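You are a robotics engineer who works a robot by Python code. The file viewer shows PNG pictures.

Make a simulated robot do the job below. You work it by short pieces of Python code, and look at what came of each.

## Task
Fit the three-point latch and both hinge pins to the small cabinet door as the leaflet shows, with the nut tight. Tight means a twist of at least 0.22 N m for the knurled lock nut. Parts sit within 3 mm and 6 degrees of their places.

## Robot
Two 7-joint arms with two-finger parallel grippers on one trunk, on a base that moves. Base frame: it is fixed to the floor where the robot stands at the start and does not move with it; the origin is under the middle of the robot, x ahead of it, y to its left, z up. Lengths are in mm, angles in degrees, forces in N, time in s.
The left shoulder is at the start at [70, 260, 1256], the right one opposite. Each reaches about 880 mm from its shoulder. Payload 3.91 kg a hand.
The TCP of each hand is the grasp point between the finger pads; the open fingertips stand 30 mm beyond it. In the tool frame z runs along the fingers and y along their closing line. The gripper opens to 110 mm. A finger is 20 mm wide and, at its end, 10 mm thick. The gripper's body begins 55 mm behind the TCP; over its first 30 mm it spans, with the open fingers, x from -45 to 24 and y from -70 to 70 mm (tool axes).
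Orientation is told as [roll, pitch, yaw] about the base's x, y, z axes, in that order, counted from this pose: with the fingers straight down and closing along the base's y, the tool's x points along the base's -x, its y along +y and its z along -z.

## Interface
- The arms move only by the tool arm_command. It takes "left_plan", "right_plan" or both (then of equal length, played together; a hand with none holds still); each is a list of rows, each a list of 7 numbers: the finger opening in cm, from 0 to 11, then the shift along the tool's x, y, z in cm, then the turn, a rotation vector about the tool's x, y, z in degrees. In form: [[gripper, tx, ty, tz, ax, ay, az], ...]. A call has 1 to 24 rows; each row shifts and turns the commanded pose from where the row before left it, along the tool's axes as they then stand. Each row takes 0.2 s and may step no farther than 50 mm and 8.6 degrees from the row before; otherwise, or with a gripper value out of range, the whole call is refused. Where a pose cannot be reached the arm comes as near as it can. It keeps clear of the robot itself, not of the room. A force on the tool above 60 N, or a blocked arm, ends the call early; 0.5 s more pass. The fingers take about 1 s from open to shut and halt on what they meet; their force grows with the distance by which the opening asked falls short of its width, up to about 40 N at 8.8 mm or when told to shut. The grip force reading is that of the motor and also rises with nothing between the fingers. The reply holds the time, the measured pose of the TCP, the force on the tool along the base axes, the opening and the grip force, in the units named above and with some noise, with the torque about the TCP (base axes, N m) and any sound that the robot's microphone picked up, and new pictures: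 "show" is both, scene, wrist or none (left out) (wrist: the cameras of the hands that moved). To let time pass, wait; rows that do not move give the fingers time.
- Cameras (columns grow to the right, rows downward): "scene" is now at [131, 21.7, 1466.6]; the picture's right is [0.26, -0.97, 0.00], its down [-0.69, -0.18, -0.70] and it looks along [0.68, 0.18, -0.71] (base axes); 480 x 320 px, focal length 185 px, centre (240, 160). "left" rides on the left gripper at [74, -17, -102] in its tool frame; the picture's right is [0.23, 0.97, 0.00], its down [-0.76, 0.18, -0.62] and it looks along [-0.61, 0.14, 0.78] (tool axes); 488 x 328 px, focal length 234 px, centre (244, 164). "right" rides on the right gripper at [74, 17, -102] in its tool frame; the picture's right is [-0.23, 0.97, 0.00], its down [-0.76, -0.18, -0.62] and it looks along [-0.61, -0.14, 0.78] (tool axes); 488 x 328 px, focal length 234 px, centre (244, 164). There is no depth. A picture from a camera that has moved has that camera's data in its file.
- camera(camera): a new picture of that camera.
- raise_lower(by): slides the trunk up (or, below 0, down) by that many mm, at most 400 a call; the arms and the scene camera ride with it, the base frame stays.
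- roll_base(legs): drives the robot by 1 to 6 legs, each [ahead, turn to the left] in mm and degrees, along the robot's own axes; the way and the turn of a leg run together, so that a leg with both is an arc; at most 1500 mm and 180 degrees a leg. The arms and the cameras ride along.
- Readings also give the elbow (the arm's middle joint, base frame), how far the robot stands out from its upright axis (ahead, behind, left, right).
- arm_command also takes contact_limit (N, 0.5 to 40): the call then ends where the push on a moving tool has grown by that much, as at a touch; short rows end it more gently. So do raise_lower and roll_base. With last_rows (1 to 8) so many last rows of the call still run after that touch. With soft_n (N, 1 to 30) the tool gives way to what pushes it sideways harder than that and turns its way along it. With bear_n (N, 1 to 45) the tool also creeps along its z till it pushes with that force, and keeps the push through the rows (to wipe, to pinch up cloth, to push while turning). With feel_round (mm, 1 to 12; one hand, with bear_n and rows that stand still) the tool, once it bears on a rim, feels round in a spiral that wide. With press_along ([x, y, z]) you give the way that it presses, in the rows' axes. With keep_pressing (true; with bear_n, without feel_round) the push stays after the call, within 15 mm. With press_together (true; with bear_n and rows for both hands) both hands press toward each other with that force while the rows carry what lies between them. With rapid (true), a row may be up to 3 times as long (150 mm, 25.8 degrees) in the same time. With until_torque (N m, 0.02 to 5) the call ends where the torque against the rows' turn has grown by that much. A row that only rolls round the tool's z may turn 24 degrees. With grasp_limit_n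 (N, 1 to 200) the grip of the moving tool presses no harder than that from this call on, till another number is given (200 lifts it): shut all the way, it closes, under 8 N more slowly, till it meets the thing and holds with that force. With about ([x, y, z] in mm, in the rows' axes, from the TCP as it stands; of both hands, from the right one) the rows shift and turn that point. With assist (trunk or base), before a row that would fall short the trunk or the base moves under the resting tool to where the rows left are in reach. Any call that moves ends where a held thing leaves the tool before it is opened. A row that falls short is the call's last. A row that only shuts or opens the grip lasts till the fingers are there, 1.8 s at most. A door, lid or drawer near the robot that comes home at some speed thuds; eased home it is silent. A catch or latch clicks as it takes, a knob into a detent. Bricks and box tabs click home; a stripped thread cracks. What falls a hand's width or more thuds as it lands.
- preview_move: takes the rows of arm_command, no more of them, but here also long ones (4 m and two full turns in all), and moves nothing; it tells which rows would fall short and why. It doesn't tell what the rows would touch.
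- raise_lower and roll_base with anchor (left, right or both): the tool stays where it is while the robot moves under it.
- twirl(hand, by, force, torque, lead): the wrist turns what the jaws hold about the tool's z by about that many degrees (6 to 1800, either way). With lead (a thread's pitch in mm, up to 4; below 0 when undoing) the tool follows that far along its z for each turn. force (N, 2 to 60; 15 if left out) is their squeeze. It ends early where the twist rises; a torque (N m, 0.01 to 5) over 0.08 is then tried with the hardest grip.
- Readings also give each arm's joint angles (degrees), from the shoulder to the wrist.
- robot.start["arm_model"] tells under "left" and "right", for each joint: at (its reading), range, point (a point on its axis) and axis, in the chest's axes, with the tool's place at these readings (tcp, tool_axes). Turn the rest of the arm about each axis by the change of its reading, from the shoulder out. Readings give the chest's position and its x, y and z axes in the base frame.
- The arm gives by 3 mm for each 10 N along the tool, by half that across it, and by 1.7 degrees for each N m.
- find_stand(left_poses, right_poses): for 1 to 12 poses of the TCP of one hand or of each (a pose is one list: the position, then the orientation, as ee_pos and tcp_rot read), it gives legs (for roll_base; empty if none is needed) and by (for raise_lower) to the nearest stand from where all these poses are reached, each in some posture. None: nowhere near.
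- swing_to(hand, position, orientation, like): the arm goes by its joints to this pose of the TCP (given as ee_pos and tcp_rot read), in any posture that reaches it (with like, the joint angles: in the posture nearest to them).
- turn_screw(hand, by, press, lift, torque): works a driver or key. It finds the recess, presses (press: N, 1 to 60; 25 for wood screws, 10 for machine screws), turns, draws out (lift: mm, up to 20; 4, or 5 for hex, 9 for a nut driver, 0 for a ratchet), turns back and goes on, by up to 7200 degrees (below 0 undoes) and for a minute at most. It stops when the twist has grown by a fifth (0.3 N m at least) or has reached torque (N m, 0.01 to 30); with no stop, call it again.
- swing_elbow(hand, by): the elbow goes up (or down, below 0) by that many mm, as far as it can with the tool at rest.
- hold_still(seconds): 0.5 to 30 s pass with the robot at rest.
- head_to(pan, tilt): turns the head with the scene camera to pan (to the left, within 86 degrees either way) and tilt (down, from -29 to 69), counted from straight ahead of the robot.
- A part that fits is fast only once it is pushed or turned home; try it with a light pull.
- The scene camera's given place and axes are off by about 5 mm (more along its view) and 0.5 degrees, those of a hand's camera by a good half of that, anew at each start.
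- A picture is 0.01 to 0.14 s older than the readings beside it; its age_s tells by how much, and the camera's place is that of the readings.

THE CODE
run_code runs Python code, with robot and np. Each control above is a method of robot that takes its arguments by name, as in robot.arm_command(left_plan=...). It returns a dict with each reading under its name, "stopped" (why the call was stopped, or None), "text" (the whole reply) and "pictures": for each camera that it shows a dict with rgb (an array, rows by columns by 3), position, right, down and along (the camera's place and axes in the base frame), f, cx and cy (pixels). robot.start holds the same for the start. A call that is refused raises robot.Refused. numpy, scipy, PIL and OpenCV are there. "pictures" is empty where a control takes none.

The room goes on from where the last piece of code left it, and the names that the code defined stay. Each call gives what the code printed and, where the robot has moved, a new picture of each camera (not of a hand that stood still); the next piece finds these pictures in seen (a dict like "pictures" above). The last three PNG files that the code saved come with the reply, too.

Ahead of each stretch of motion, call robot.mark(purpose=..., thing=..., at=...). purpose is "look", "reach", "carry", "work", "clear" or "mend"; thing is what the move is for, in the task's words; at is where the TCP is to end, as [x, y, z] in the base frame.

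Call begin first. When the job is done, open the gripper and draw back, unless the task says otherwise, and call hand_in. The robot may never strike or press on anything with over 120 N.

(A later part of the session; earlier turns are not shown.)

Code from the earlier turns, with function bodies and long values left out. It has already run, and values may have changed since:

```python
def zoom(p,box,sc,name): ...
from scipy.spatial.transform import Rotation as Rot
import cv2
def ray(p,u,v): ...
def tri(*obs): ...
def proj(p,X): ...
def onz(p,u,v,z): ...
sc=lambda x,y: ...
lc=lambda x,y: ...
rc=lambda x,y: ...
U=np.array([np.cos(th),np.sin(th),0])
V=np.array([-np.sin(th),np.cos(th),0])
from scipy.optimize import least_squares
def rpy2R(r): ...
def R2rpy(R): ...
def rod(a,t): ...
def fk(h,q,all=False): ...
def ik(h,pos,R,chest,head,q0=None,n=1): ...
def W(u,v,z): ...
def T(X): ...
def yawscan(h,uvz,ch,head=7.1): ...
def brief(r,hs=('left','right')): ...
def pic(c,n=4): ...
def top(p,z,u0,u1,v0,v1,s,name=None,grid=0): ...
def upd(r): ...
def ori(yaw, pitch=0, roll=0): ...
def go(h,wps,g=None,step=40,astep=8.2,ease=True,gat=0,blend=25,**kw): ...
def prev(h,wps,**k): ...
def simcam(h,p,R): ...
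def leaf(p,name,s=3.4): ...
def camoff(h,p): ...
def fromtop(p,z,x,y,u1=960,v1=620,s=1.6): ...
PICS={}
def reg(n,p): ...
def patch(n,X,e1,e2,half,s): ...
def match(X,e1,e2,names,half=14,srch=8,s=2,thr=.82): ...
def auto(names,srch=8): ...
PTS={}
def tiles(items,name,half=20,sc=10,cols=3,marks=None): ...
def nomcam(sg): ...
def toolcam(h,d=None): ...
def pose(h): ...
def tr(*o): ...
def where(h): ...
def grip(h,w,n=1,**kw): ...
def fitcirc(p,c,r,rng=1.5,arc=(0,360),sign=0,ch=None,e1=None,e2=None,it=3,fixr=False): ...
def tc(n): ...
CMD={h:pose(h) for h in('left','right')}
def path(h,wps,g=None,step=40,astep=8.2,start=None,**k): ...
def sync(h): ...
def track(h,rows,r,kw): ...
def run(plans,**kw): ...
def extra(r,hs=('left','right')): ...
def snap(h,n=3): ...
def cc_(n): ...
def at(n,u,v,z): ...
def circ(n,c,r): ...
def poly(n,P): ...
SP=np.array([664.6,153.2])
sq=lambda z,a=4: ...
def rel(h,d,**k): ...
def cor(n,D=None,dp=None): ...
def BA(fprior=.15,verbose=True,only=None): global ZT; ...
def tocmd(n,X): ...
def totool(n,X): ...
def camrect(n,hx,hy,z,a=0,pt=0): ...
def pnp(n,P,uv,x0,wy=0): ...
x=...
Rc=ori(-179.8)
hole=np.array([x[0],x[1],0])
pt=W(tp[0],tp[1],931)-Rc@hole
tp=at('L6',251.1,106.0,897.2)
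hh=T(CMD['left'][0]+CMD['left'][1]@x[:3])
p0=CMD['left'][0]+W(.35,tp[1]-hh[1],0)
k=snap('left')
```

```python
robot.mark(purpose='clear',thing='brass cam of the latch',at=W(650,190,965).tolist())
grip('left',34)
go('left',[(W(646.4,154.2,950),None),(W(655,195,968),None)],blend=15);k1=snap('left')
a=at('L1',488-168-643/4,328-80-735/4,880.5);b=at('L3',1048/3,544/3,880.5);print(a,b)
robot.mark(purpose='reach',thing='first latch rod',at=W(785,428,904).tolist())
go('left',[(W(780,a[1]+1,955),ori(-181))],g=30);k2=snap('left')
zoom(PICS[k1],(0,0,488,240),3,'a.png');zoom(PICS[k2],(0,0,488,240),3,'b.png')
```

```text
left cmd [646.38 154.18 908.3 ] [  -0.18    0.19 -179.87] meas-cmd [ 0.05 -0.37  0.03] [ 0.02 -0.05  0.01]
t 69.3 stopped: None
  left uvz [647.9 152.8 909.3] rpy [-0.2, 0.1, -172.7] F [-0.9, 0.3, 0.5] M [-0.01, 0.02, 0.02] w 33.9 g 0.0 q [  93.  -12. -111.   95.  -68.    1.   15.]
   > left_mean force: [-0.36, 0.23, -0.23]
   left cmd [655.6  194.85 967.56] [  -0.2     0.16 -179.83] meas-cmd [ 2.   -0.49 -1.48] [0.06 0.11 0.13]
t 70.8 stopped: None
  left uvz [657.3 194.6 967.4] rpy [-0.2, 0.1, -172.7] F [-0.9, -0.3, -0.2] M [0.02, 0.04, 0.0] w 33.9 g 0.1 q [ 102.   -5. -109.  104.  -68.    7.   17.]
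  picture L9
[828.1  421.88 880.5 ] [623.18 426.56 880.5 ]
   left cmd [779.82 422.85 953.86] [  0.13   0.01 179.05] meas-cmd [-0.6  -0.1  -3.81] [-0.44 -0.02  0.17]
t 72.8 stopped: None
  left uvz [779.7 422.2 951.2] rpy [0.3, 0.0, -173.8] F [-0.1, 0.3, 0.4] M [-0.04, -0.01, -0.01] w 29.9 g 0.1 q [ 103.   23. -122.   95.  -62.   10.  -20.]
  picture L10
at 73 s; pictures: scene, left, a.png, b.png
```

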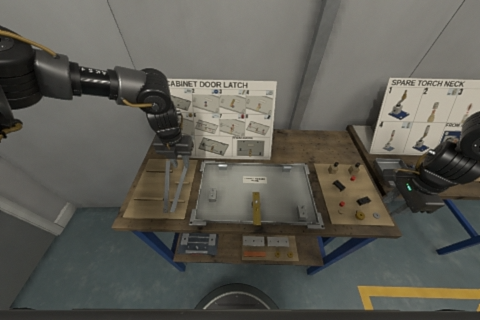

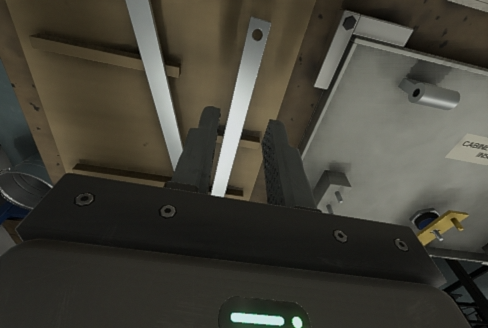

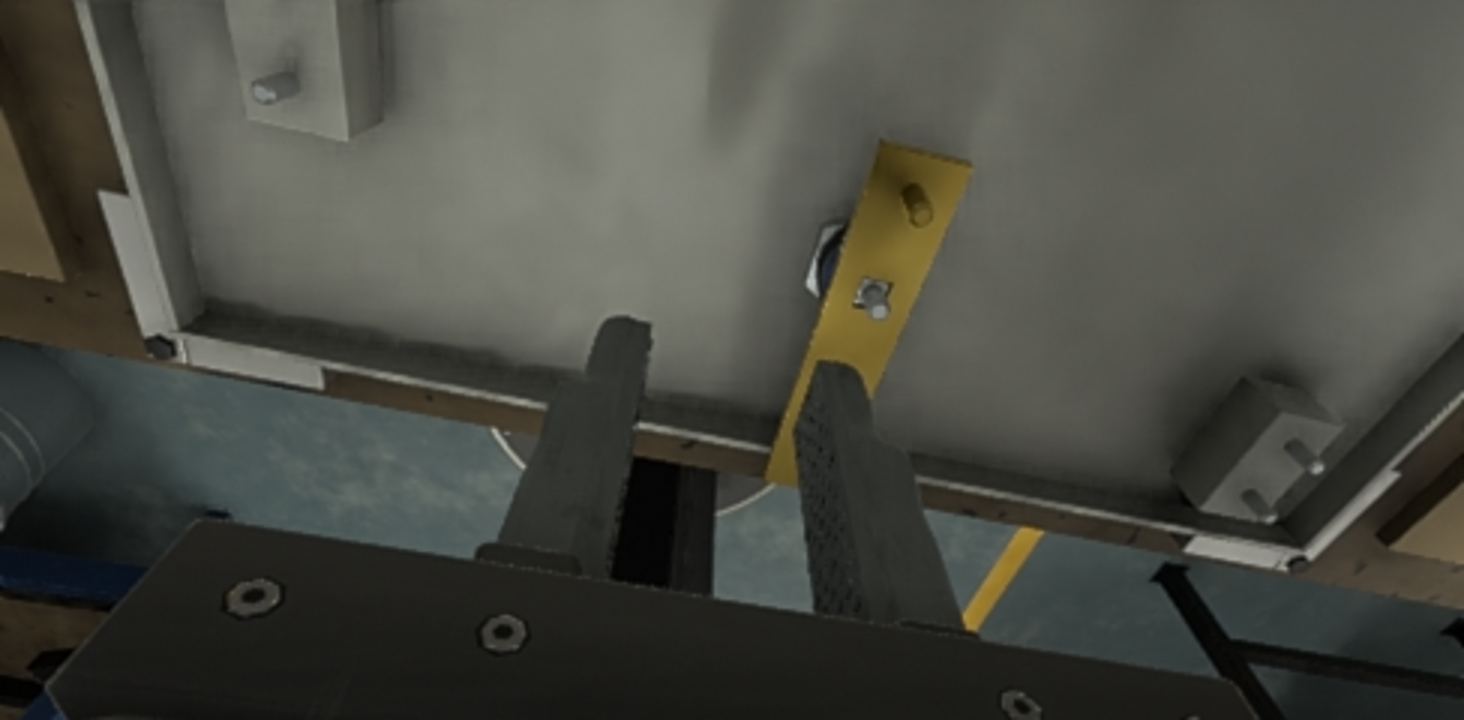

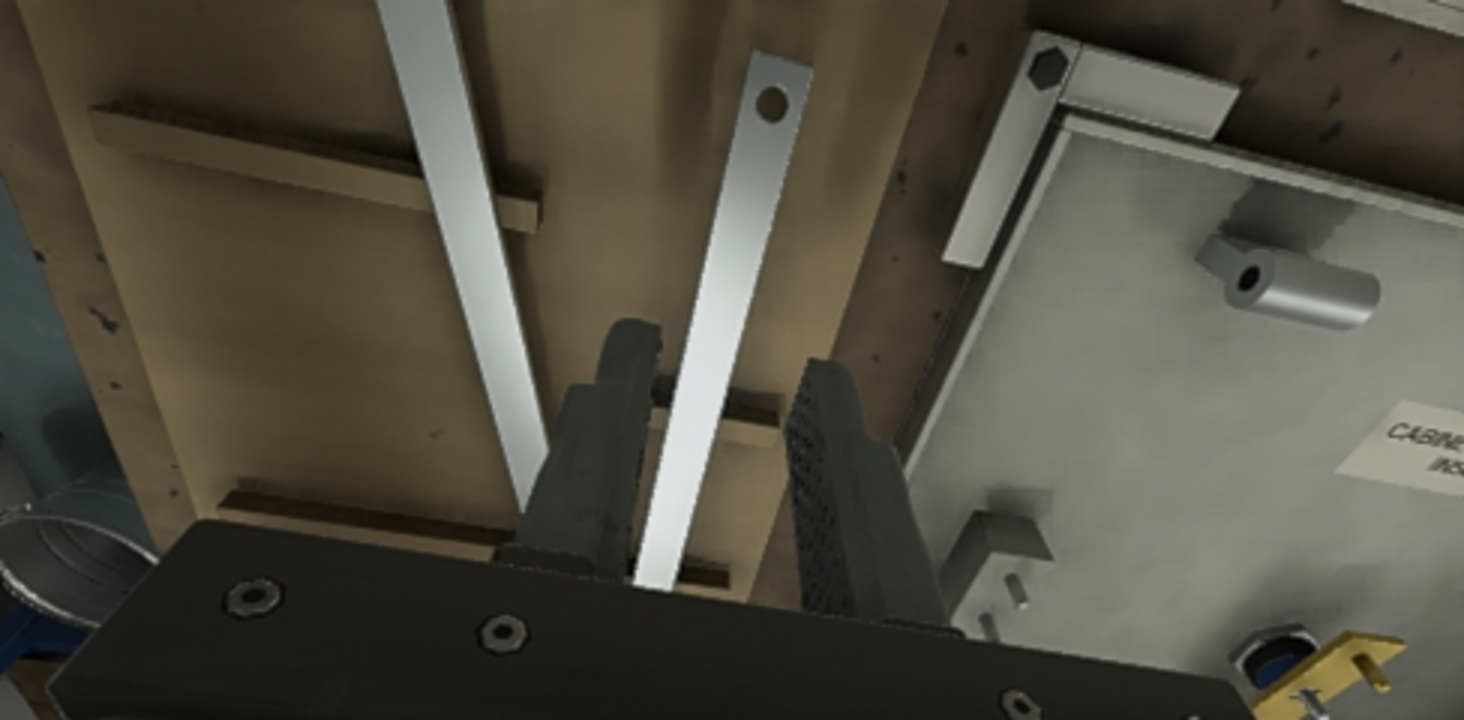

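```python
q=fitcirc(cc_('R13'),onz(cc_('R13'),248.3,89.8,873.7),10,sign=-1);cw=T(q[0]);print(cw,q[1:],fitcirc(cc_('R13'),q[0],3.2,sign=1)[1:])
robot.mark(purpose='reach',thing='washer of the latch',at=W(cw[0],cw[1],900.5).tolist())
go('right',[(W(cw[0],cw[1],925),ori(-90)),(W(cw[0],cw[1],901.3),None)],step=13,blend=8);k=snap('right')
for z in(25,27,29):print(fitcirc(tc(k),[0,0,z],10,rng=2.5,sign=-1))
tiles([(k,245,130)],'a.png',half=45,sc=9,cols=1)
```

```text
[ 636.61 -242.01  873.7 ] (10.12, 0.06) (3.22, 0.08)
   right cmd [ 636.61 -242.01  901.3 ] [  0.   0. -90.] meas-cmd [-0.21 -2.9  -0.41] [ 0.07 -0.09  0.29]
t 74.5 stopped: None
  right uvz [ 635.8 -244.9  898.8] rpy [0.0, 0.2, -82.6] F [-1.5, -0.8, 6.6] M [-0.07, 0.04, 0.03] w 34.5 g 0.0 q [ 100.   69. -124.  116.  -66.   -7. -134.]
  picture R14
(array([ 2.91,  0.65, 25.  ]), 9.93, 0.04)
(array([ 1.76,  0.4 , 27.  ]), 10.09, 0.04)
(array([ 0.61,  0.14, 29.  ]), 10.26, 0.04)
at 75 s; pictures: scene, right, a.png
```

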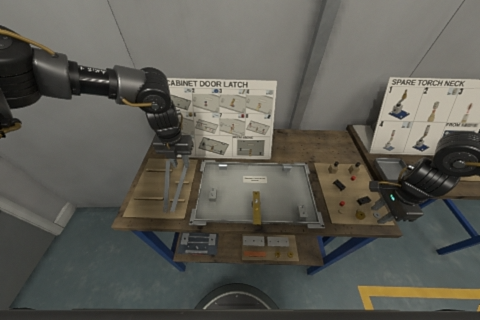

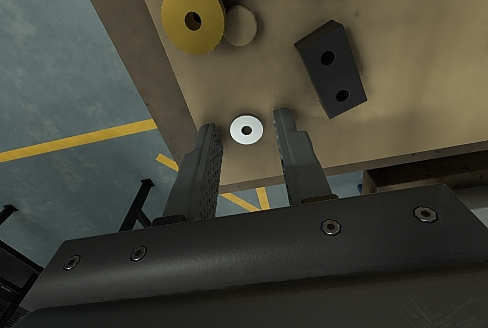

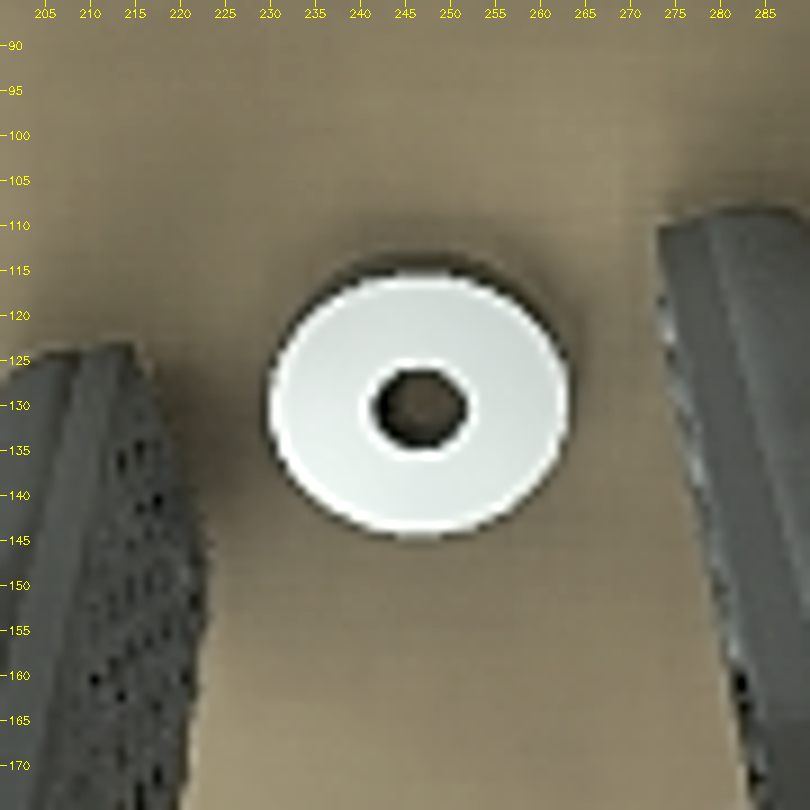

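```python
CMD['right']=(W(636.4,-244.6,899.0),CMD['right'][1])
run({'right':[[2.8,0,0,-.21,0,0,0],[0,0,0,0,0,0,0]]},grasp_limit_n=25)
robot.mark(purpose='carry',thing='washer of the latch',at=W(SP[0],SP[1]-2,915).tolist())
go('right',[(W(638,-243,962),None),(W(SP[0],SP[1]-50,950),None),(W(SP[0],SP[1]-16,933),ori(-90))],blend=25);k=snap('right')
for z in(26,27):print(fitcirc(tc(k),[2,0,z],10,rng=1.5,sign=-1),fitcirc(tc(k),[2,0,z],3.2,rng=1.2,sign=1))
tiles([(k,245,115,[circ(k,(*SP,897.5),3)]),(k,245,115)],'a.png',half=35,sc=10,cols=2)
```

```text
right cmd [ 635.99 -244.62  900.8 ] [  0.01  -0.   -89.91] meas-cmd [-1.38 -0.08 -1.  ] [-0.   -0.02  0.3 ]
t 75.6 stopped: None
  right uvz [ 636.8 -244.2  900.1] rpy [0.0, 0.1, -82.6] F [-0.3, -0.3, 0.4] M [-0.01, -0.02, 0.01] w 18.9 g 23.2 q [ 100.   69. -124.  117.  -66.   -7. -134.]
   right cmd [664.41 137.6  933.56] [ -0.    -0.01 -89.94] meas-cmd [-0.64  1.33  1.85] [-0.04  0.    0.21]
t 78.7 stopped: None
  right uvz [664.6 137.7 932.7] rpy [0.0, 0.0, -82.6] F [-0.2, 1.1, 0.0] M [0.01, -0.01, 0.01] w 18.9 g 23.1 q [  95.   10. -110.  113.  -70.   -2.  -77.]
  picture R15
(array([ 2.24,  0.27, 26.  ]), 9.9, 0.11) (array([ 2.31,  0.14, 26.  ]), 3.2, 0.06)
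(array([ 1.66,  0.14, 27.  ]), 9.98, 0.12) (array([ 1.74,  0.01, 27.  ]), 3.23, 0.05)
at 79 s; pictures: scene, right, a.png
```

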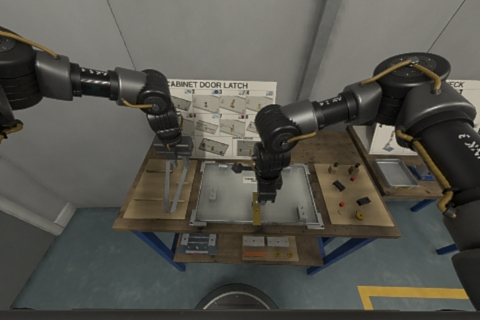

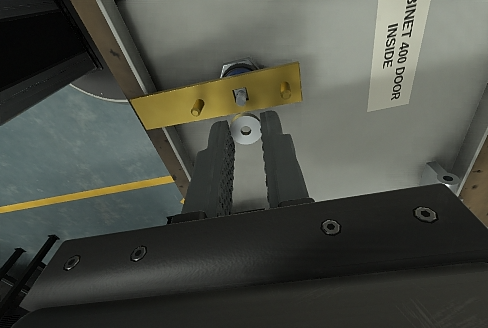

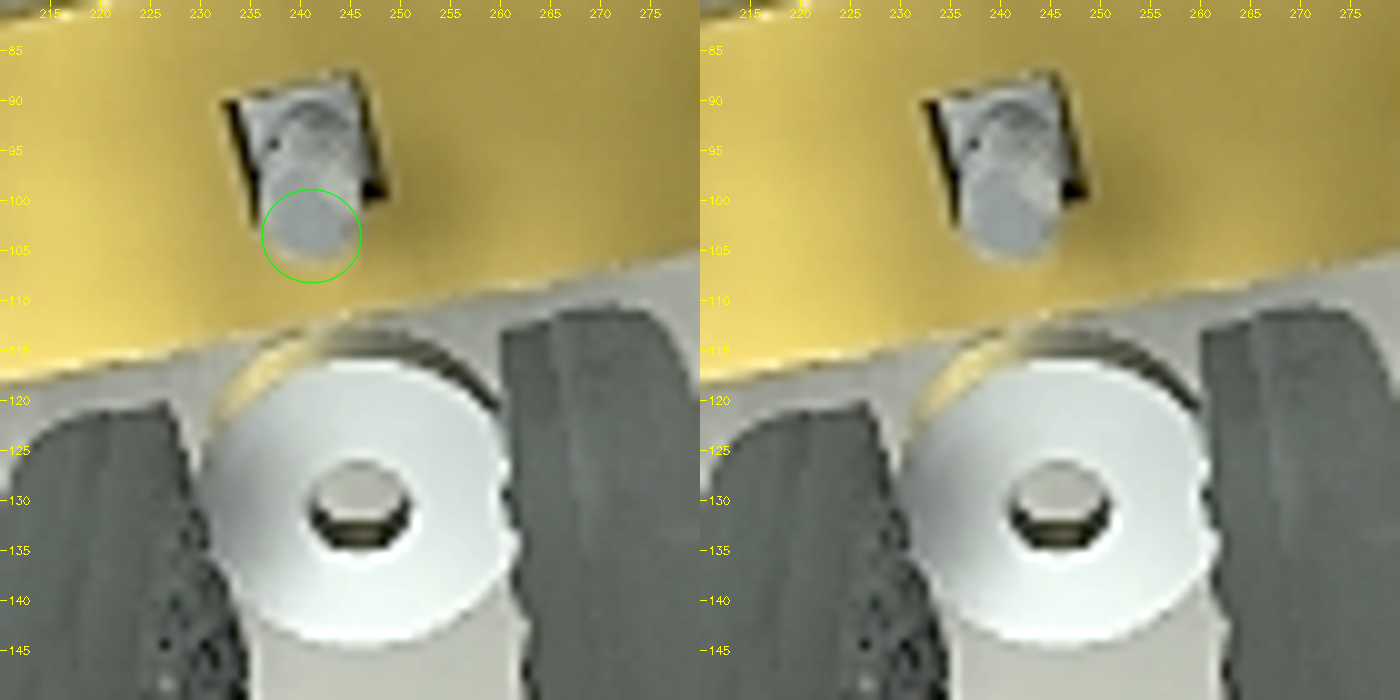

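```python
tp=at('R15',241.0,102.3,896.8);print(tp)
go('right',[(W(tp[0],tp[1]-1.75,931),ori(-90)),(W(tp[0],tp[1]-1.75,928.3),None)],step=9,blend=2,contact_limit=3);k=snap('right')
tiles([(k,246,128,[circ(k,tp,2.3)]),(k,246,128)],'a.png',half=22,sc=15,cols=2)
```

```text
[664.65 153.75 896.8 ]
   right cmd [664.59 152.4  928.44] [ -0.    -0.01 -89.9 ] meas-cmd [-0.2   1.34  0.47] [-0.05  0.01  0.33]
t 79.8 stopped: None
  right uvz [665.4 154.3 926.9] rpy [-0.1, -0.2, -82.6] F [-0.4, 0.2, -0.3] M [-0.02, 0.01, 0.02] w 18.9 g 24.0 q [  94.    8. -110.  111.  -70.   -2.  -77.]
  picture R16
at 80 s; pictures: scene, right, a.png
```

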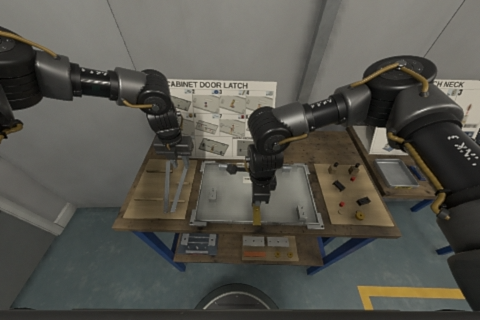

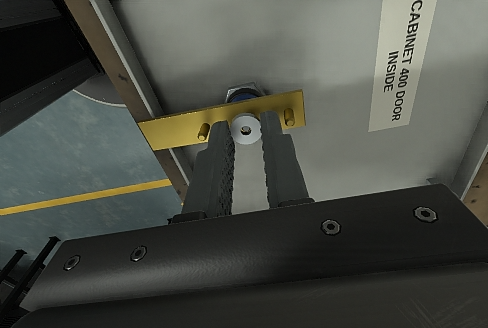

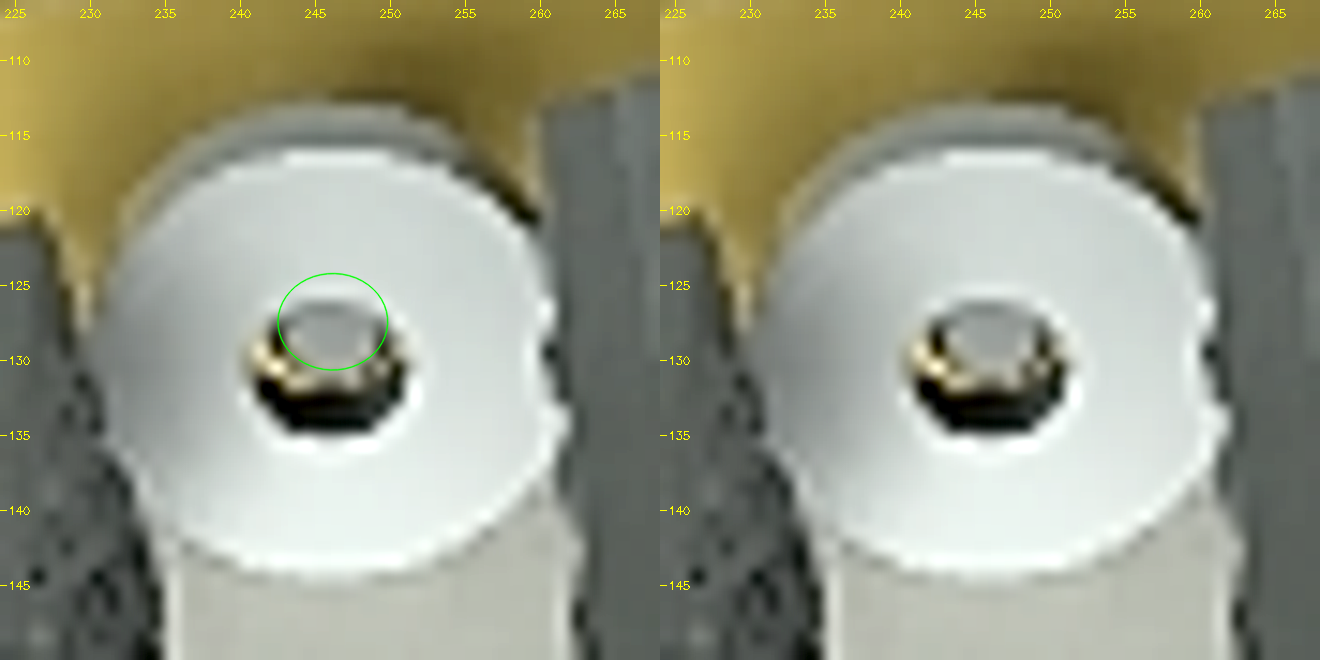

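```python
p0=CMD['right'][0]+W(0.05,-.45,0)
r=go('right',[(p0-[0,0,1.5],None),(p0-[0,0,14],None)],step=1.5,ease=False,blend=.5,contact_limit=6);k=snap('right')
tiles([(k,246,128,[circ(k,tp,2.3)]),(k,246,128)],'a.png',half=22,sc=15,cols=2)
```

```text
right cmd [664.53 151.7  918.71] [ -0.01  -0.03 -89.85] meas-cmd [-0.38 -0.86  0.  ] [-0.07  0.03  0.18]
t 82.4 stopped: stopped in row 10 (right hand): the force on the tool changed by as much as was asked; the commanded pose now lies on the row's line, as far along as the tool got
  right uvz [665.1 151.2 915.9] rpy [0.0, -0.1, -82.6] F [-0.6, 0.4, 1.2] M [0.0, -0.02, 0.04] w 18.8 g 22.8 q [  93.    8. -111.  110.  -70.   -4.  -78.]
  picture R17
at 82 s; pictures: scene, right, a.png
```

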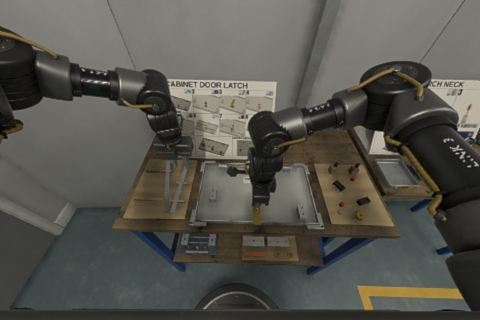

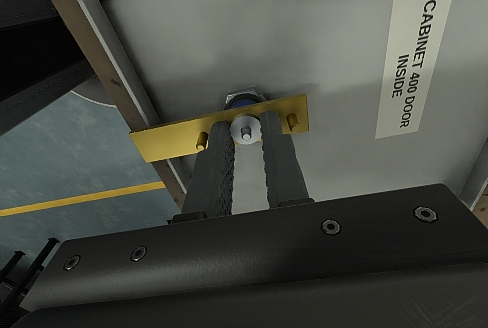

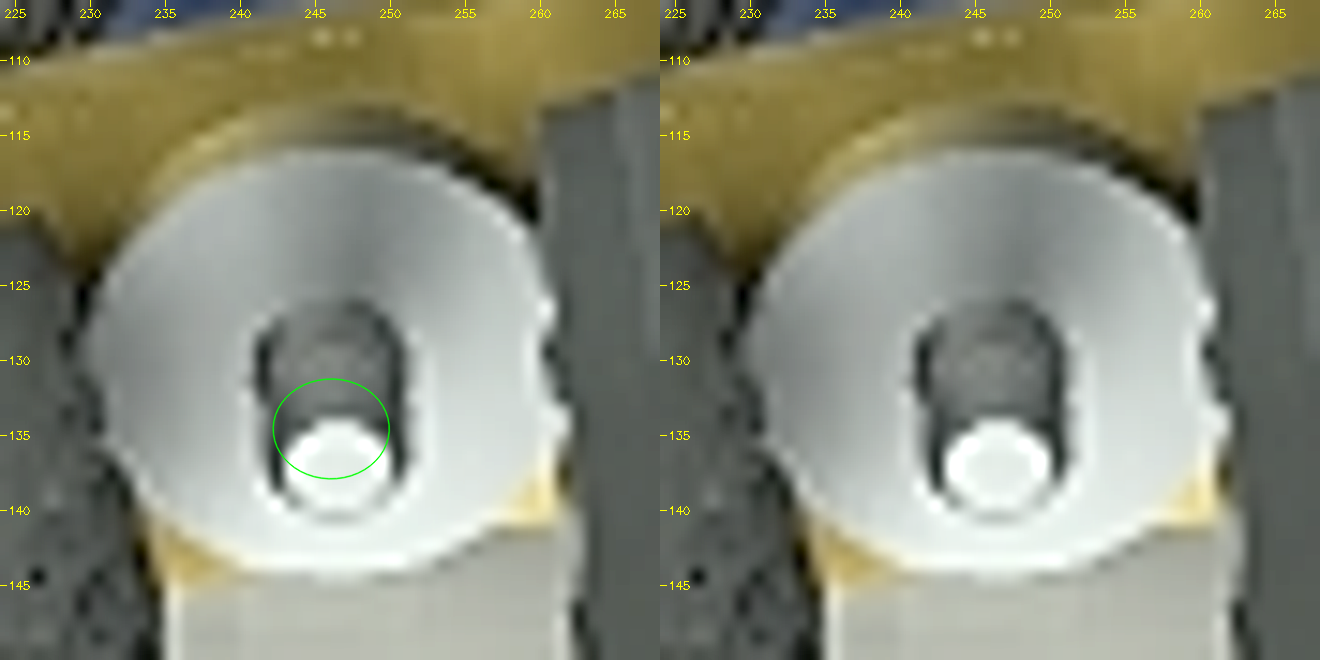

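```python
CMD['right']=(CMD['right'][0]-[0,0,1.7],CMD['right'][1])
robot.mark(purpose='clear',thing='washer of the latch',at=W(660,120,955).tolist())
grip('right',24.5,grasp_limit_n=200)
go('right',[(W(664.5,151.7,945),None),(W(661,120,958),None)],blend=12);k=snap('right')
nt=T(PTS['nut'])
tiles([(n,*proj(cor(n),PTS['nut']-[0,0,8])) for n in('R4','R5','R6','R14','R0')]+[(k,*proj(cc_(k),W(*SP,888)))],'a.png',half=30,sc=8)
```

```text
right cmd [664.53 151.7  917.01] [ -0.01  -0.03 -89.85] meas-cmd [-1.07 -1.14  0.68] [-0.1   0.06 -0.39]
t 83.4 stopped: None
  right uvz [663.8 150.  915.3] rpy [-0.1, 0.0, -83.2] F [0.9, 0.1, -0.4] M [-0.01, -0.02, -0.01] w 24.7 g 0.3 q [  93.    8. -110.  110.  -70.   -4.  -77.]
   > right_mean force: [0.23, 0.69, 0.81]
   right cmd [660.93 119.97 958.28] [ -0.03  -0.01 -89.97] meas-cmd [-0.24 -0.09  0.94] [ 0.1   0.07 -0.41]
t 84.5 stopped: None
  right uvz [661.2 119.7 957.3] rpy [-0.1, 0.0, -83.2] F [0.5, 0.5, 0.3] M [-0.02, 0.0, 0.02] w 24.6 g 0.0 q [ 100.   12. -112.  118.  -68.    0.  -75.]
  picture R18
at 85 s; pictures: scene, right, a.png
```

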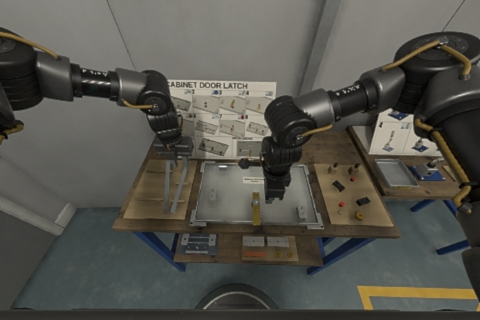

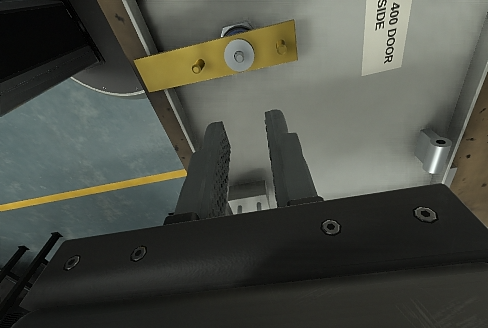

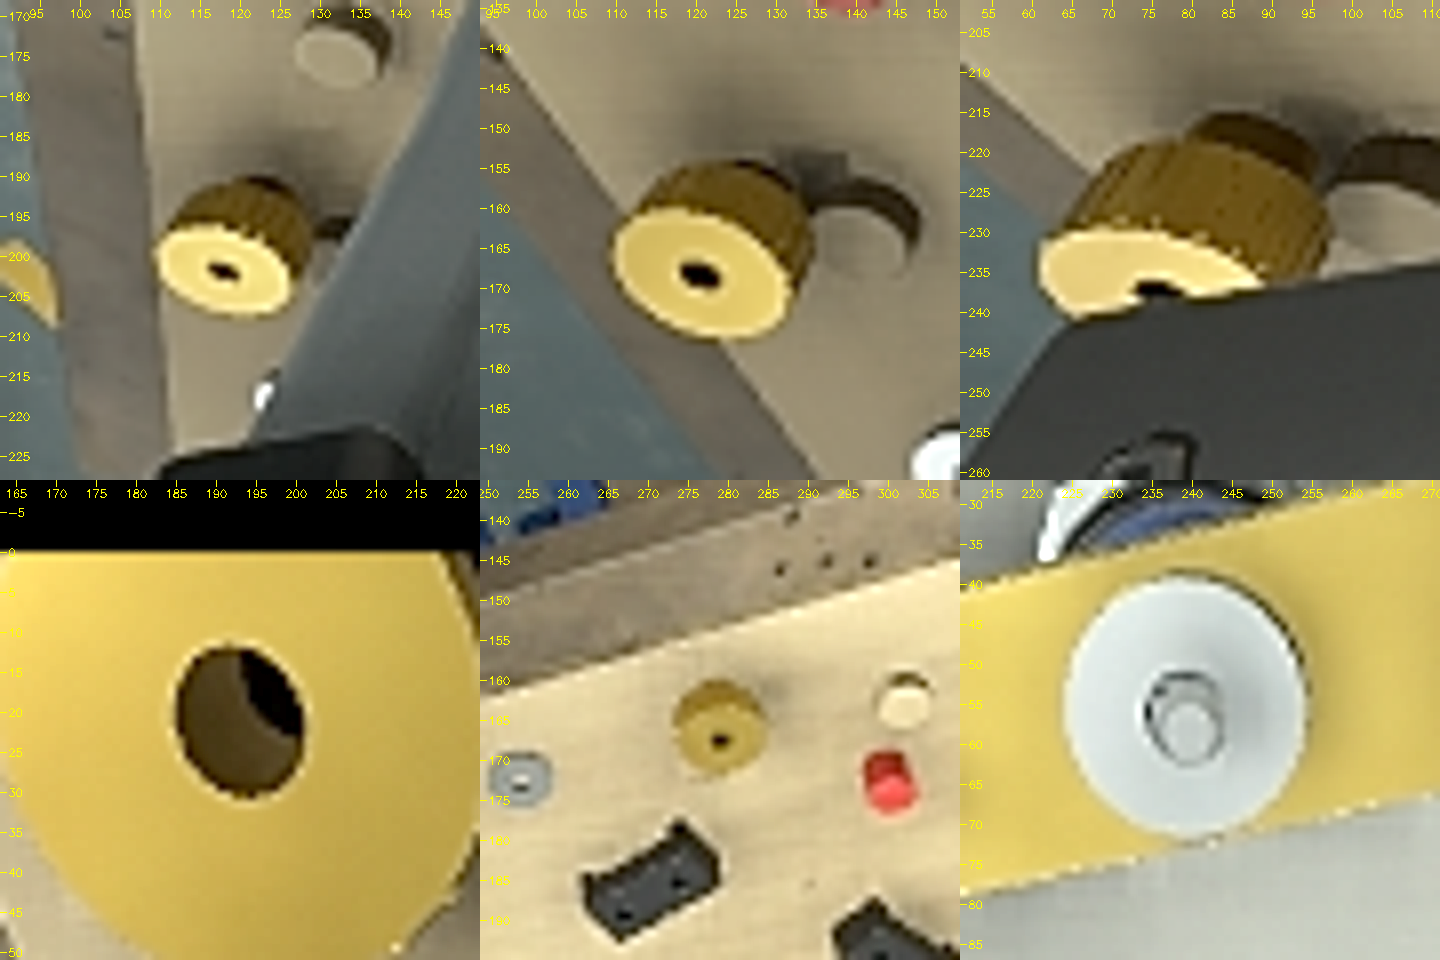

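```python
robot.mark(purpose='reach',thing='knurled lock nut',at=W(nt[0],nt[1],911).tolist())
go('right',[(W(nt[0],nt[1]+15,955),ori(-90)),(W(nt[0],nt[1],926),None)],g=40);k=snap('right')
for z in(888,890,892):
    q=fitcirc(cc_(k),W(nt[0],nt[1],z),13,rng=3,sign=-1,arc=(180,370),ch=[1,0,-1]);q2=fitcirc(cc_(k),q[0],3,sign=1);print(T(q[0]),q[1:],T(q2[0]),q2[1:])
for n in('R5','R13','R14'):
    q=fitcirc(cor(n),PTS['nut'],13,rng=3,sign=-1,arc=(180,330),ch=[1,0,-1]);print(n,T(q[0]),q[1:])
tiles([(k,245,125,[circ(k,nt,13)])],'a.png',half=45,sc=9,cols=1)
```

```text
right cmd [ 627.82 -180.49  926.27] [ -0.03   0.   -90.05] meas-cmd [1.84 0.15 0.91] [ 0.01  0.09 -0.16]
t 87.1 stopped: None
  right uvz [ 630.3 -180.2  923.8] rpy [-0.2, 0.0, -83.2] F [0.0, -0.1, 0.5] M [0.0, -0.02, 0.03] w 39.6 g 0.0 q [ 102.   61. -124.  126.  -68.   -8. -117.]
  picture R19
[ 626.91 -181.67  888.  ] (12.78, 0.04) [ 626.9  -181.68  888.  ] (3.2, 0.03)
[ 627.16 -180.58  890.  ] (12.59, 0.04) [ 627.15 -180.58  890.  ] (3.15, 0.03)
[ 627.42 -179.48  892.  ] (12.4, 0.05) [ 627.41 -179.49  892.  ] (3.1, 0.03)
R5 [ 627.41 -180.47  890.11] (12.69, 0.09)
R13 [ 627.32 -180.57  890.11] (12.51, 0.05)
R14 [ 628.91 -180.17  890.11] (12.48, 0.07)
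at 87 s; pictures: scene, right, a.png
```

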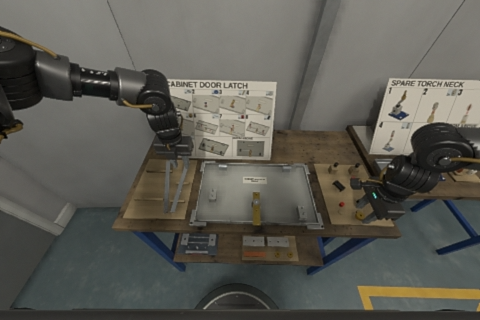

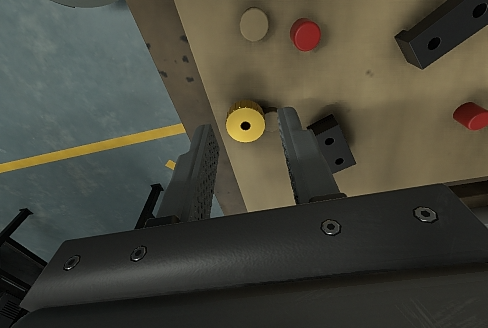

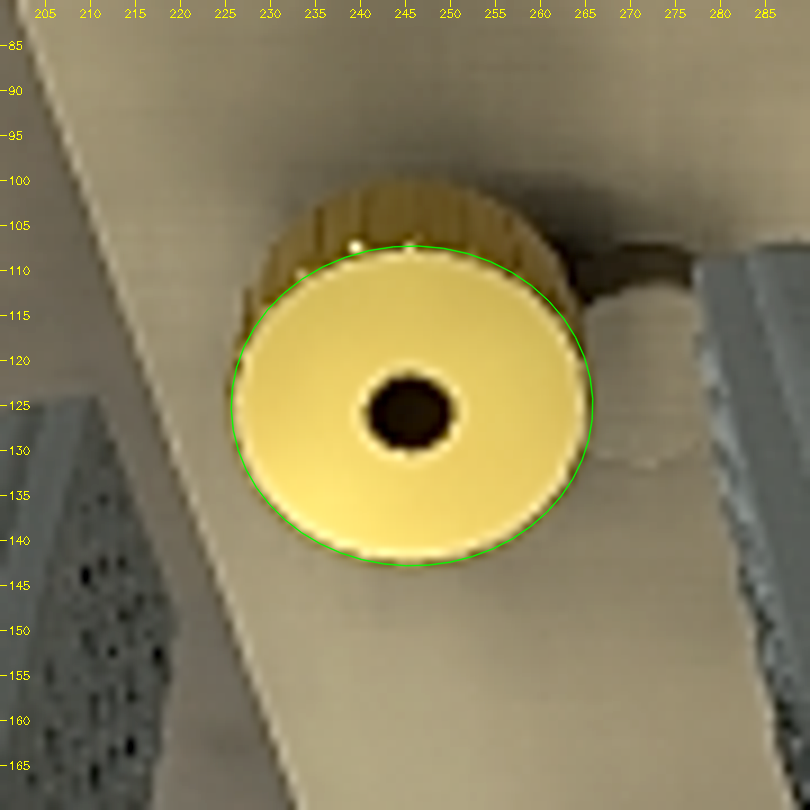

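```python
go('right',[(W(627.3,-180.2,912),ori(-90))],g=35,step=8);k=snap('right')
for z in(20,21.5,23):print(fitcirc(tc(k),[0,0,z],12.5,rng=2,sign=-1,arc=(90,270),ch=[1,0,-1]),fitcirc(tc(k),[0,0,z],3.1,sign=1))
q=fitcirc(tc(k),[0,0,21.5],3.1,sign=1)[0]
if abs(q[0])<.7:
    grip('right',0);k=snap('right')
    for z in(20,21.5,23):print(fitcirc(tc(k),[0,0,z],12.5,rng=2,sign=-1,arc=(120,240),ch=[1,0,-1]),fitcirc(tc(k),[0,0,z],3.1,sign=1))
tiles([(k,245,130)],'a.png',half=45,sc=9,cols=1)
```

```text
right cmd [ 626.98 -180.28  911.67] [ -0.06  -0.03 -90.04] meas-cmd [-1.07 -0.27 -1.1 ] [-0.1   0.22 -0.13]
t 88.0 stopped: None
  right uvz [ 627.6 -179.2  909.8] rpy [-0.3, 0.0, -83.1] F [0.4, 0.0, -0.7] M [-0.01, -0.03, 0.0] w 34.8 g 0.1 q [ 100.   61. -124.  125.  -66.  -10. -118.]
  picture R20
(array([-0.05,  1.41, 20.  ]), 12.41, 0.04) (array([-0.08,  1.42, 20.  ]), 3.09, 0.03)
(array([-0.99,  1.22, 21.5 ]), 12.56, 0.03) (array([-1.01,  1.23, 21.5 ]), 3.13, 0.03)
(array([-1.93,  1.03, 23.  ]), 12.72, 0.04) (array([-1.95,  1.04, 23.  ]), 3.17, 0.03)
at 88 s; pictures: scene, right, a.png
```

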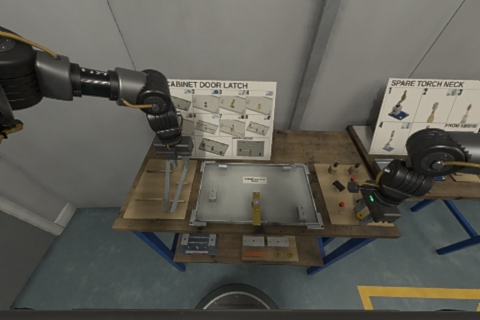

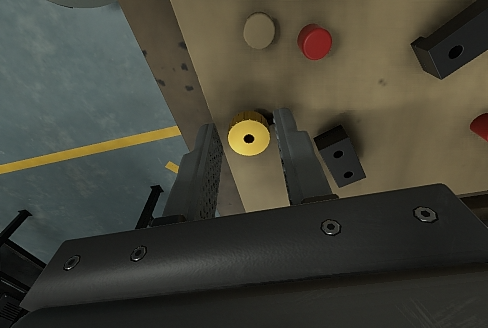

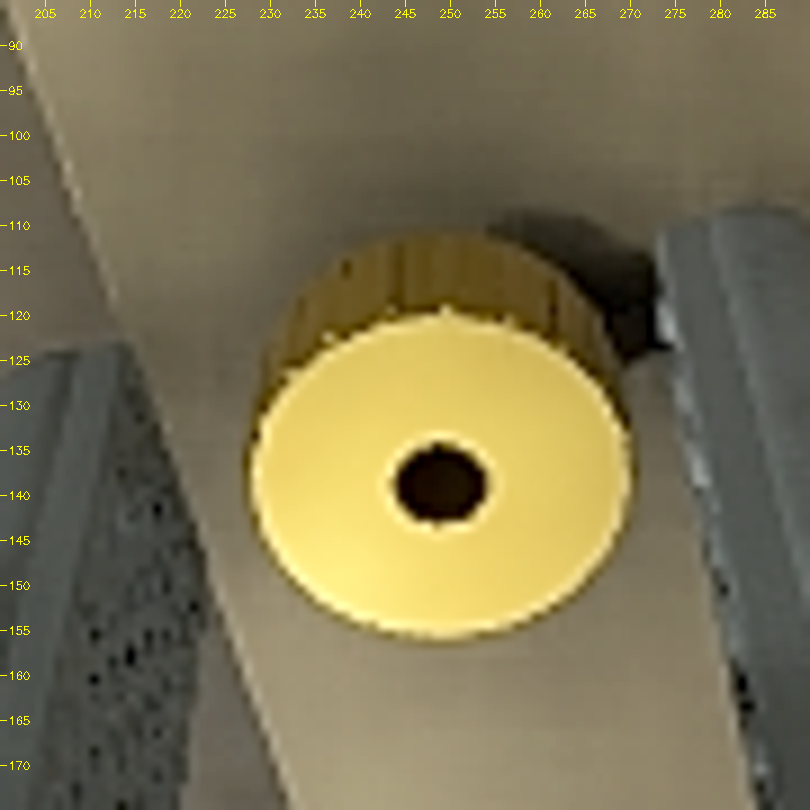

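```python
run({'right':[[3.1,-.06,.12,0,0,0,0],[0,0,0,0,0,0,0]]})
robot.mark(purpose='carry',thing='knurled lock nut',at=W(SP[0],SP[1],938).tolist())
go('right',[(W(629,-180,968),None),(W(SP[0],SP[1]-60,960),None),(W(SP[0],SP[1]-17,945),ori(-90))],blend=25);k=snap('right')
for z in(20,21,22):print(fitcirc(tc(k),[0,0,z],12.5,rng=2,sign=-1,arc=(110,250),ch=[1,0,-1]),fitcirc(tc(k),[0,0,z],3.1,sign=1))
def tcirc(n,c,r):
    a=np.linspace(0,2*np.pi,49);return proj(tc(n),np.array(c)+r*np.c_[np.cos(a),np.sin(a),0*a])
tiles([(k,245,120,[circ(k,(*SP,897),2.5),tcirc(k,(0,0,21),12.5),tcirc(k,(0,0,33),12.5),tcirc(k,(0,0,41),7.5)]),(k,245,120)],'a.png',half=40,sc=9,cols=2)
```

```text
right cmd [ 628.44 -181.03  912.17] [ -0.03  -0.03 -90.07] meas-cmd [ 0.88 -0.48  1.68] [-0.01 -0.1  -0.1 ]
t 88.6 stopped: None
  right uvz [ 628.1 -180.5  910.4] rpy [0.0, 0.0, -83.0] F [0.2, 0.2, 0.9] M [-0.03, 0.01, -0.02] w 22.3 g 40.7 q [ 100.   61. -124.  125.  -66.  -10. -118.]
   right cmd [663.24 136.18 944.75] [  0.     0.01 -90.02] meas-cmd [-4.52 -0.07 -0.83] [ 0.02 -0.01 -0.06]
t 91.3 stopped: None
  right uvz [659.6 135.9 942.2] rpy [0.0, 0.0, -83.0] F [-0.5, -0.2, 0.5] M [0.01, 0.03, 0.01] w 22.3 g 39.8 q [  98.   10. -112.  115.  -68.   -1.  -75.]
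  picture R21
(array([ 1.47,  0.39, 20.  ]), 12.36, 0.06) (array([ 1.24,  0.43, 20.  ]), 3.16, 0.05)
(array([ 0.84,  0.25, 21.  ]), 12.46, 0.05) (array([ 0.62,  0.29, 21.  ]), 3.19, 0.05)
(array([ 0.22,  0.12, 22.  ]), 12.55, 0.05) (array([ 0.01,  0.16, 22.  ]), 3.21, 0.05)
at 91 s; pictures: scene, right, a.png
```

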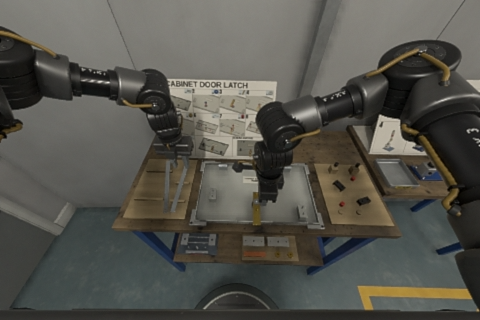

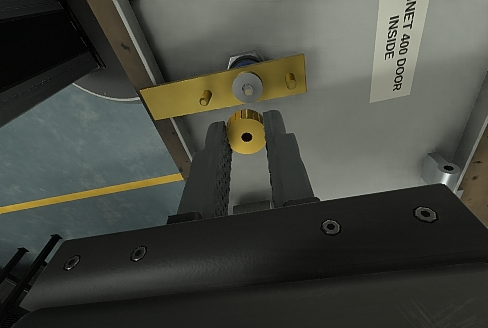

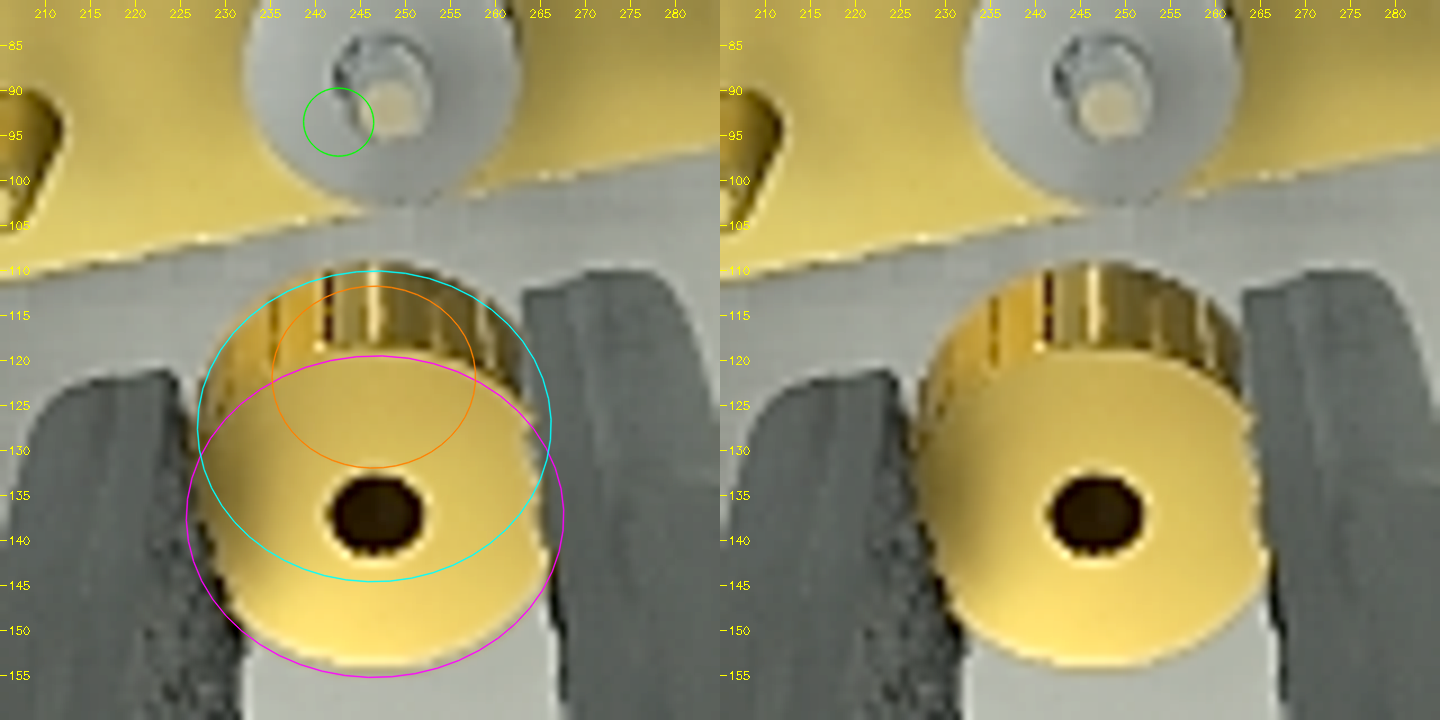

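```python
def rect(p,X,half,s=3):
    a=np.arange(-half*s,half*s+1)/s;aa,bb=np.meshgrid(a,a);m=(proj(p,X+aa[...,None]*U+bb[...,None]*V)-.5).astype(np.float32)
    return cv2.GaussianBlur(cv2.remap(p['rgb'].astype(np.float32),m[...,0],m[...,1],cv2.INTER_CUBIC,borderMode=cv2.BORDER_REPLICATE),(0,0),1.2)
def shift(n0,n1,pts,half=5,srch=6,s=3):
    a,b=cc_(n0),cc_(n1);P=[];Q=[];sc=[]
    for q in pts:
        X=W(*q);c=cv2.matchTemplate(rect(b,X,half+srch),rect(a,X,half),cv2.TM_CCOEFF_NORMED);y,x=np.unravel_index(c.argmax(),c.shape);sc.append(round(float(c.max()),2))
        if c.max()<.8 or min(x,y)==0 or max(x,y)==c.shape[0]-1:continue
        dx=.5*(c[y,x-1]-c[y,x+1])/(c[y,x-1]-2*c[y,x]+c[y,x+1]);dy=.5*(c[y-1,x]-c[y+1,x])/(c[y-1,x]-2*c[y,x]+c[y+1,x])
        P.append(X);Q.append(proj(b,X+U*((x+dx)/s-srch)+V*((y+dy)/s-srch)))
    P=np.array(P);r=least_squares(lambda d:np.r_[(proj(b,P+W(*d))-Q).ravel(),d[2]*.1],np.zeros(3),loss='soft_l1',f_scale=.3)
    print('  shift',r.x,'res',np.linalg.norm(r.fun[:-1].reshape(-1,2),axis=1),sc);return r.x
CP=[(702,165.2,885),(702,141.2,885),(588.5,165.2,883),(588.5,141.2,883),(755.1,109.2,863.3),(785.4,109.4,863.3),(765,135,863.3),(776,140,863.3)]
print(shift('R16','R21',CP),shift('R17','R21',CP),shift('R15','R21',CP))
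tp=at('R21',248.2,92.2,897);print(tp)
go('right',[(W(tp[0],tp[1]-.3,942),ori(-90))],step=9);k=snap('right')
d=shift('R21',k,CP);print('tip now',tp+d,'nut axis',T(CMD['right'][0]))
```

```text
shift [3.28 1.07 2.35] res [1.82 0.4  0.38 0.38 0.38 0.25] [0.96, 0.96, 0.54, 0.86, 0.99, 0.99, 0.49, 0.98]
  shift [ 4.15  0.14 -1.71] res [3.13 2.46 0.33 0.37 0.52] [0.96, 0.92, 0.51, 0.7, 1.0, 0.99, 0.46, 0.95]
  shift [ 3.79 -0.07  2.01] res [0.33 0.44 6.82 1.94 0.97 1.05 8.22 1.09] [0.99, 0.98, 0.81, 0.95, 0.99, 0.99, 0.99, 0.96]
[3.28 1.07 2.35] [ 4.15  0.14 -1.71] [ 3.79 -0.07  2.01]
[668.31 153.25 897.  ]
   right cmd [668.17 152.69 942.22] [ -0.02  -0.02 -90.02] meas-cmd [-0.47 -0.85  0.72] [-0.08  0.06 -0.05]
t 92.4 stopped: None
  right uvz [669.  154.1 940.8] rpy [0.0, 0.0, -82.9] F [-0.7, 0.0, -1.9] M [0.03, 0.03, -0.02] w 22.3 g 39.7 q [  98.    7. -111.  112.  -68.    0.  -76.]
  picture R22
  shift [-3.57 -1.3  -2.15] res [1.11 0.92 4.64 0.1  0.14 0.26] [0.94, 0.82, 0.54, 0.97, 0.98, 0.99, 0.3, 0.96]
tip now [664.74 151.95 894.85] nut axis [668.17 152.69 942.22]
at 92 s; pictures: scene, right
```

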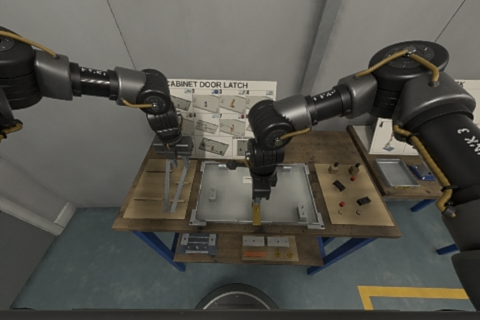

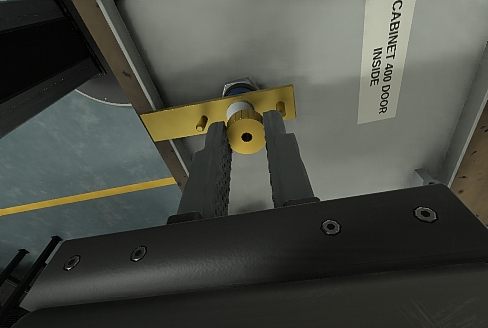

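```python
def go(h,wps,g=None,step=40,astep=8.2,ease=True,gat=0,blend=25,settle=0,**kw):
    rows=path(h,wps,g,step,astep,ease=ease,gat=gat,blend=blend)
    return run({h:rows+[[rows[-1][0],0,0,0,0,0,0]]*settle},**kw)
go('right',[(W(664.8,152.5,941),ori(-90))],step=9,settle=1);k=snap('right')
CP=[(702,165.2,885),(702,141.2,885),(588.5,141.2,883),(755.1,109.2,863.3),(785.4,109.4,863.3),(776,140,863.3),(692.5,153.2,896),(636.5,153.2,896)]
for n,uv in(('R21',(248.2,92.2)),('R15',(241.0,102.3))):
    d=shift(n,k,CP,half=4);print('tip now',at(n,*uv,897-d[2])+d)
q=fitcirc(cc_(k),W(*SP,888),10,rng=2,sign=-1,arc=(40,150),ch=[0,0,1],fixr=True);print('washer',T(q[0]),q[1:])
q=fitcirc(cc_('R21'),W(668.3,153.2,888),10,rng=2,sign=-1,arc=(40,150),ch=[0,0,1],fixr=True);print('washer in R21',T(q[0]),q[1:],tp)
tiles([(k,245,120,[circ(k,(*SP,888),10),tcirc(k,(0,0,21),12.5),tcirc(k,(0,0,33),12.5)]),(k,245,120)],'a.png',half=40,sc=9,cols=2)
```

```text
right cmd [665.03 152.8  941.48] [  0.02  -0.03 -90.02] meas-cmd [0.77 0.99 1.61] [-0.1  -0.06 -0.07]
t 92.9 stopped: None
  right uvz [665.2 153.8 940.1] rpy [0.1, 0.0, -83.0] F [0.1, 0.2, -0.9] M [-0.01, 0.0, -0.01] w 22.3 g 39.8 q [  98.    7. -111.  112.  -68.   -0.  -75.]
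  picture R23
  shift [-4.47 -1.27 -1.38] res [0.91 3.95 0.36 0.6  0.33] [0.96, 0.9, 0.98, 0.41, 1.0, 0.97, 0.34, 0.87]
tip now [663.95 152.51 897.  ]
  shift [-0.77  0.24  1.43] res [1.1  1.46 0.19 0.29 0.31 0.2 ] [0.96, 0.95, 0.98, 0.99, 0.99, 0.97, 0.66, 0.68]
tip now [663.74 153.47 897.  ]
washer [663.1  152.02 888.  ] (10.0, 0.12)
washer in R21 [667.55 152.73 888.  ] (10.0, 0.08) [668.31 153.25 897.  ]
at 93 s; pictures: scene, a.png
```

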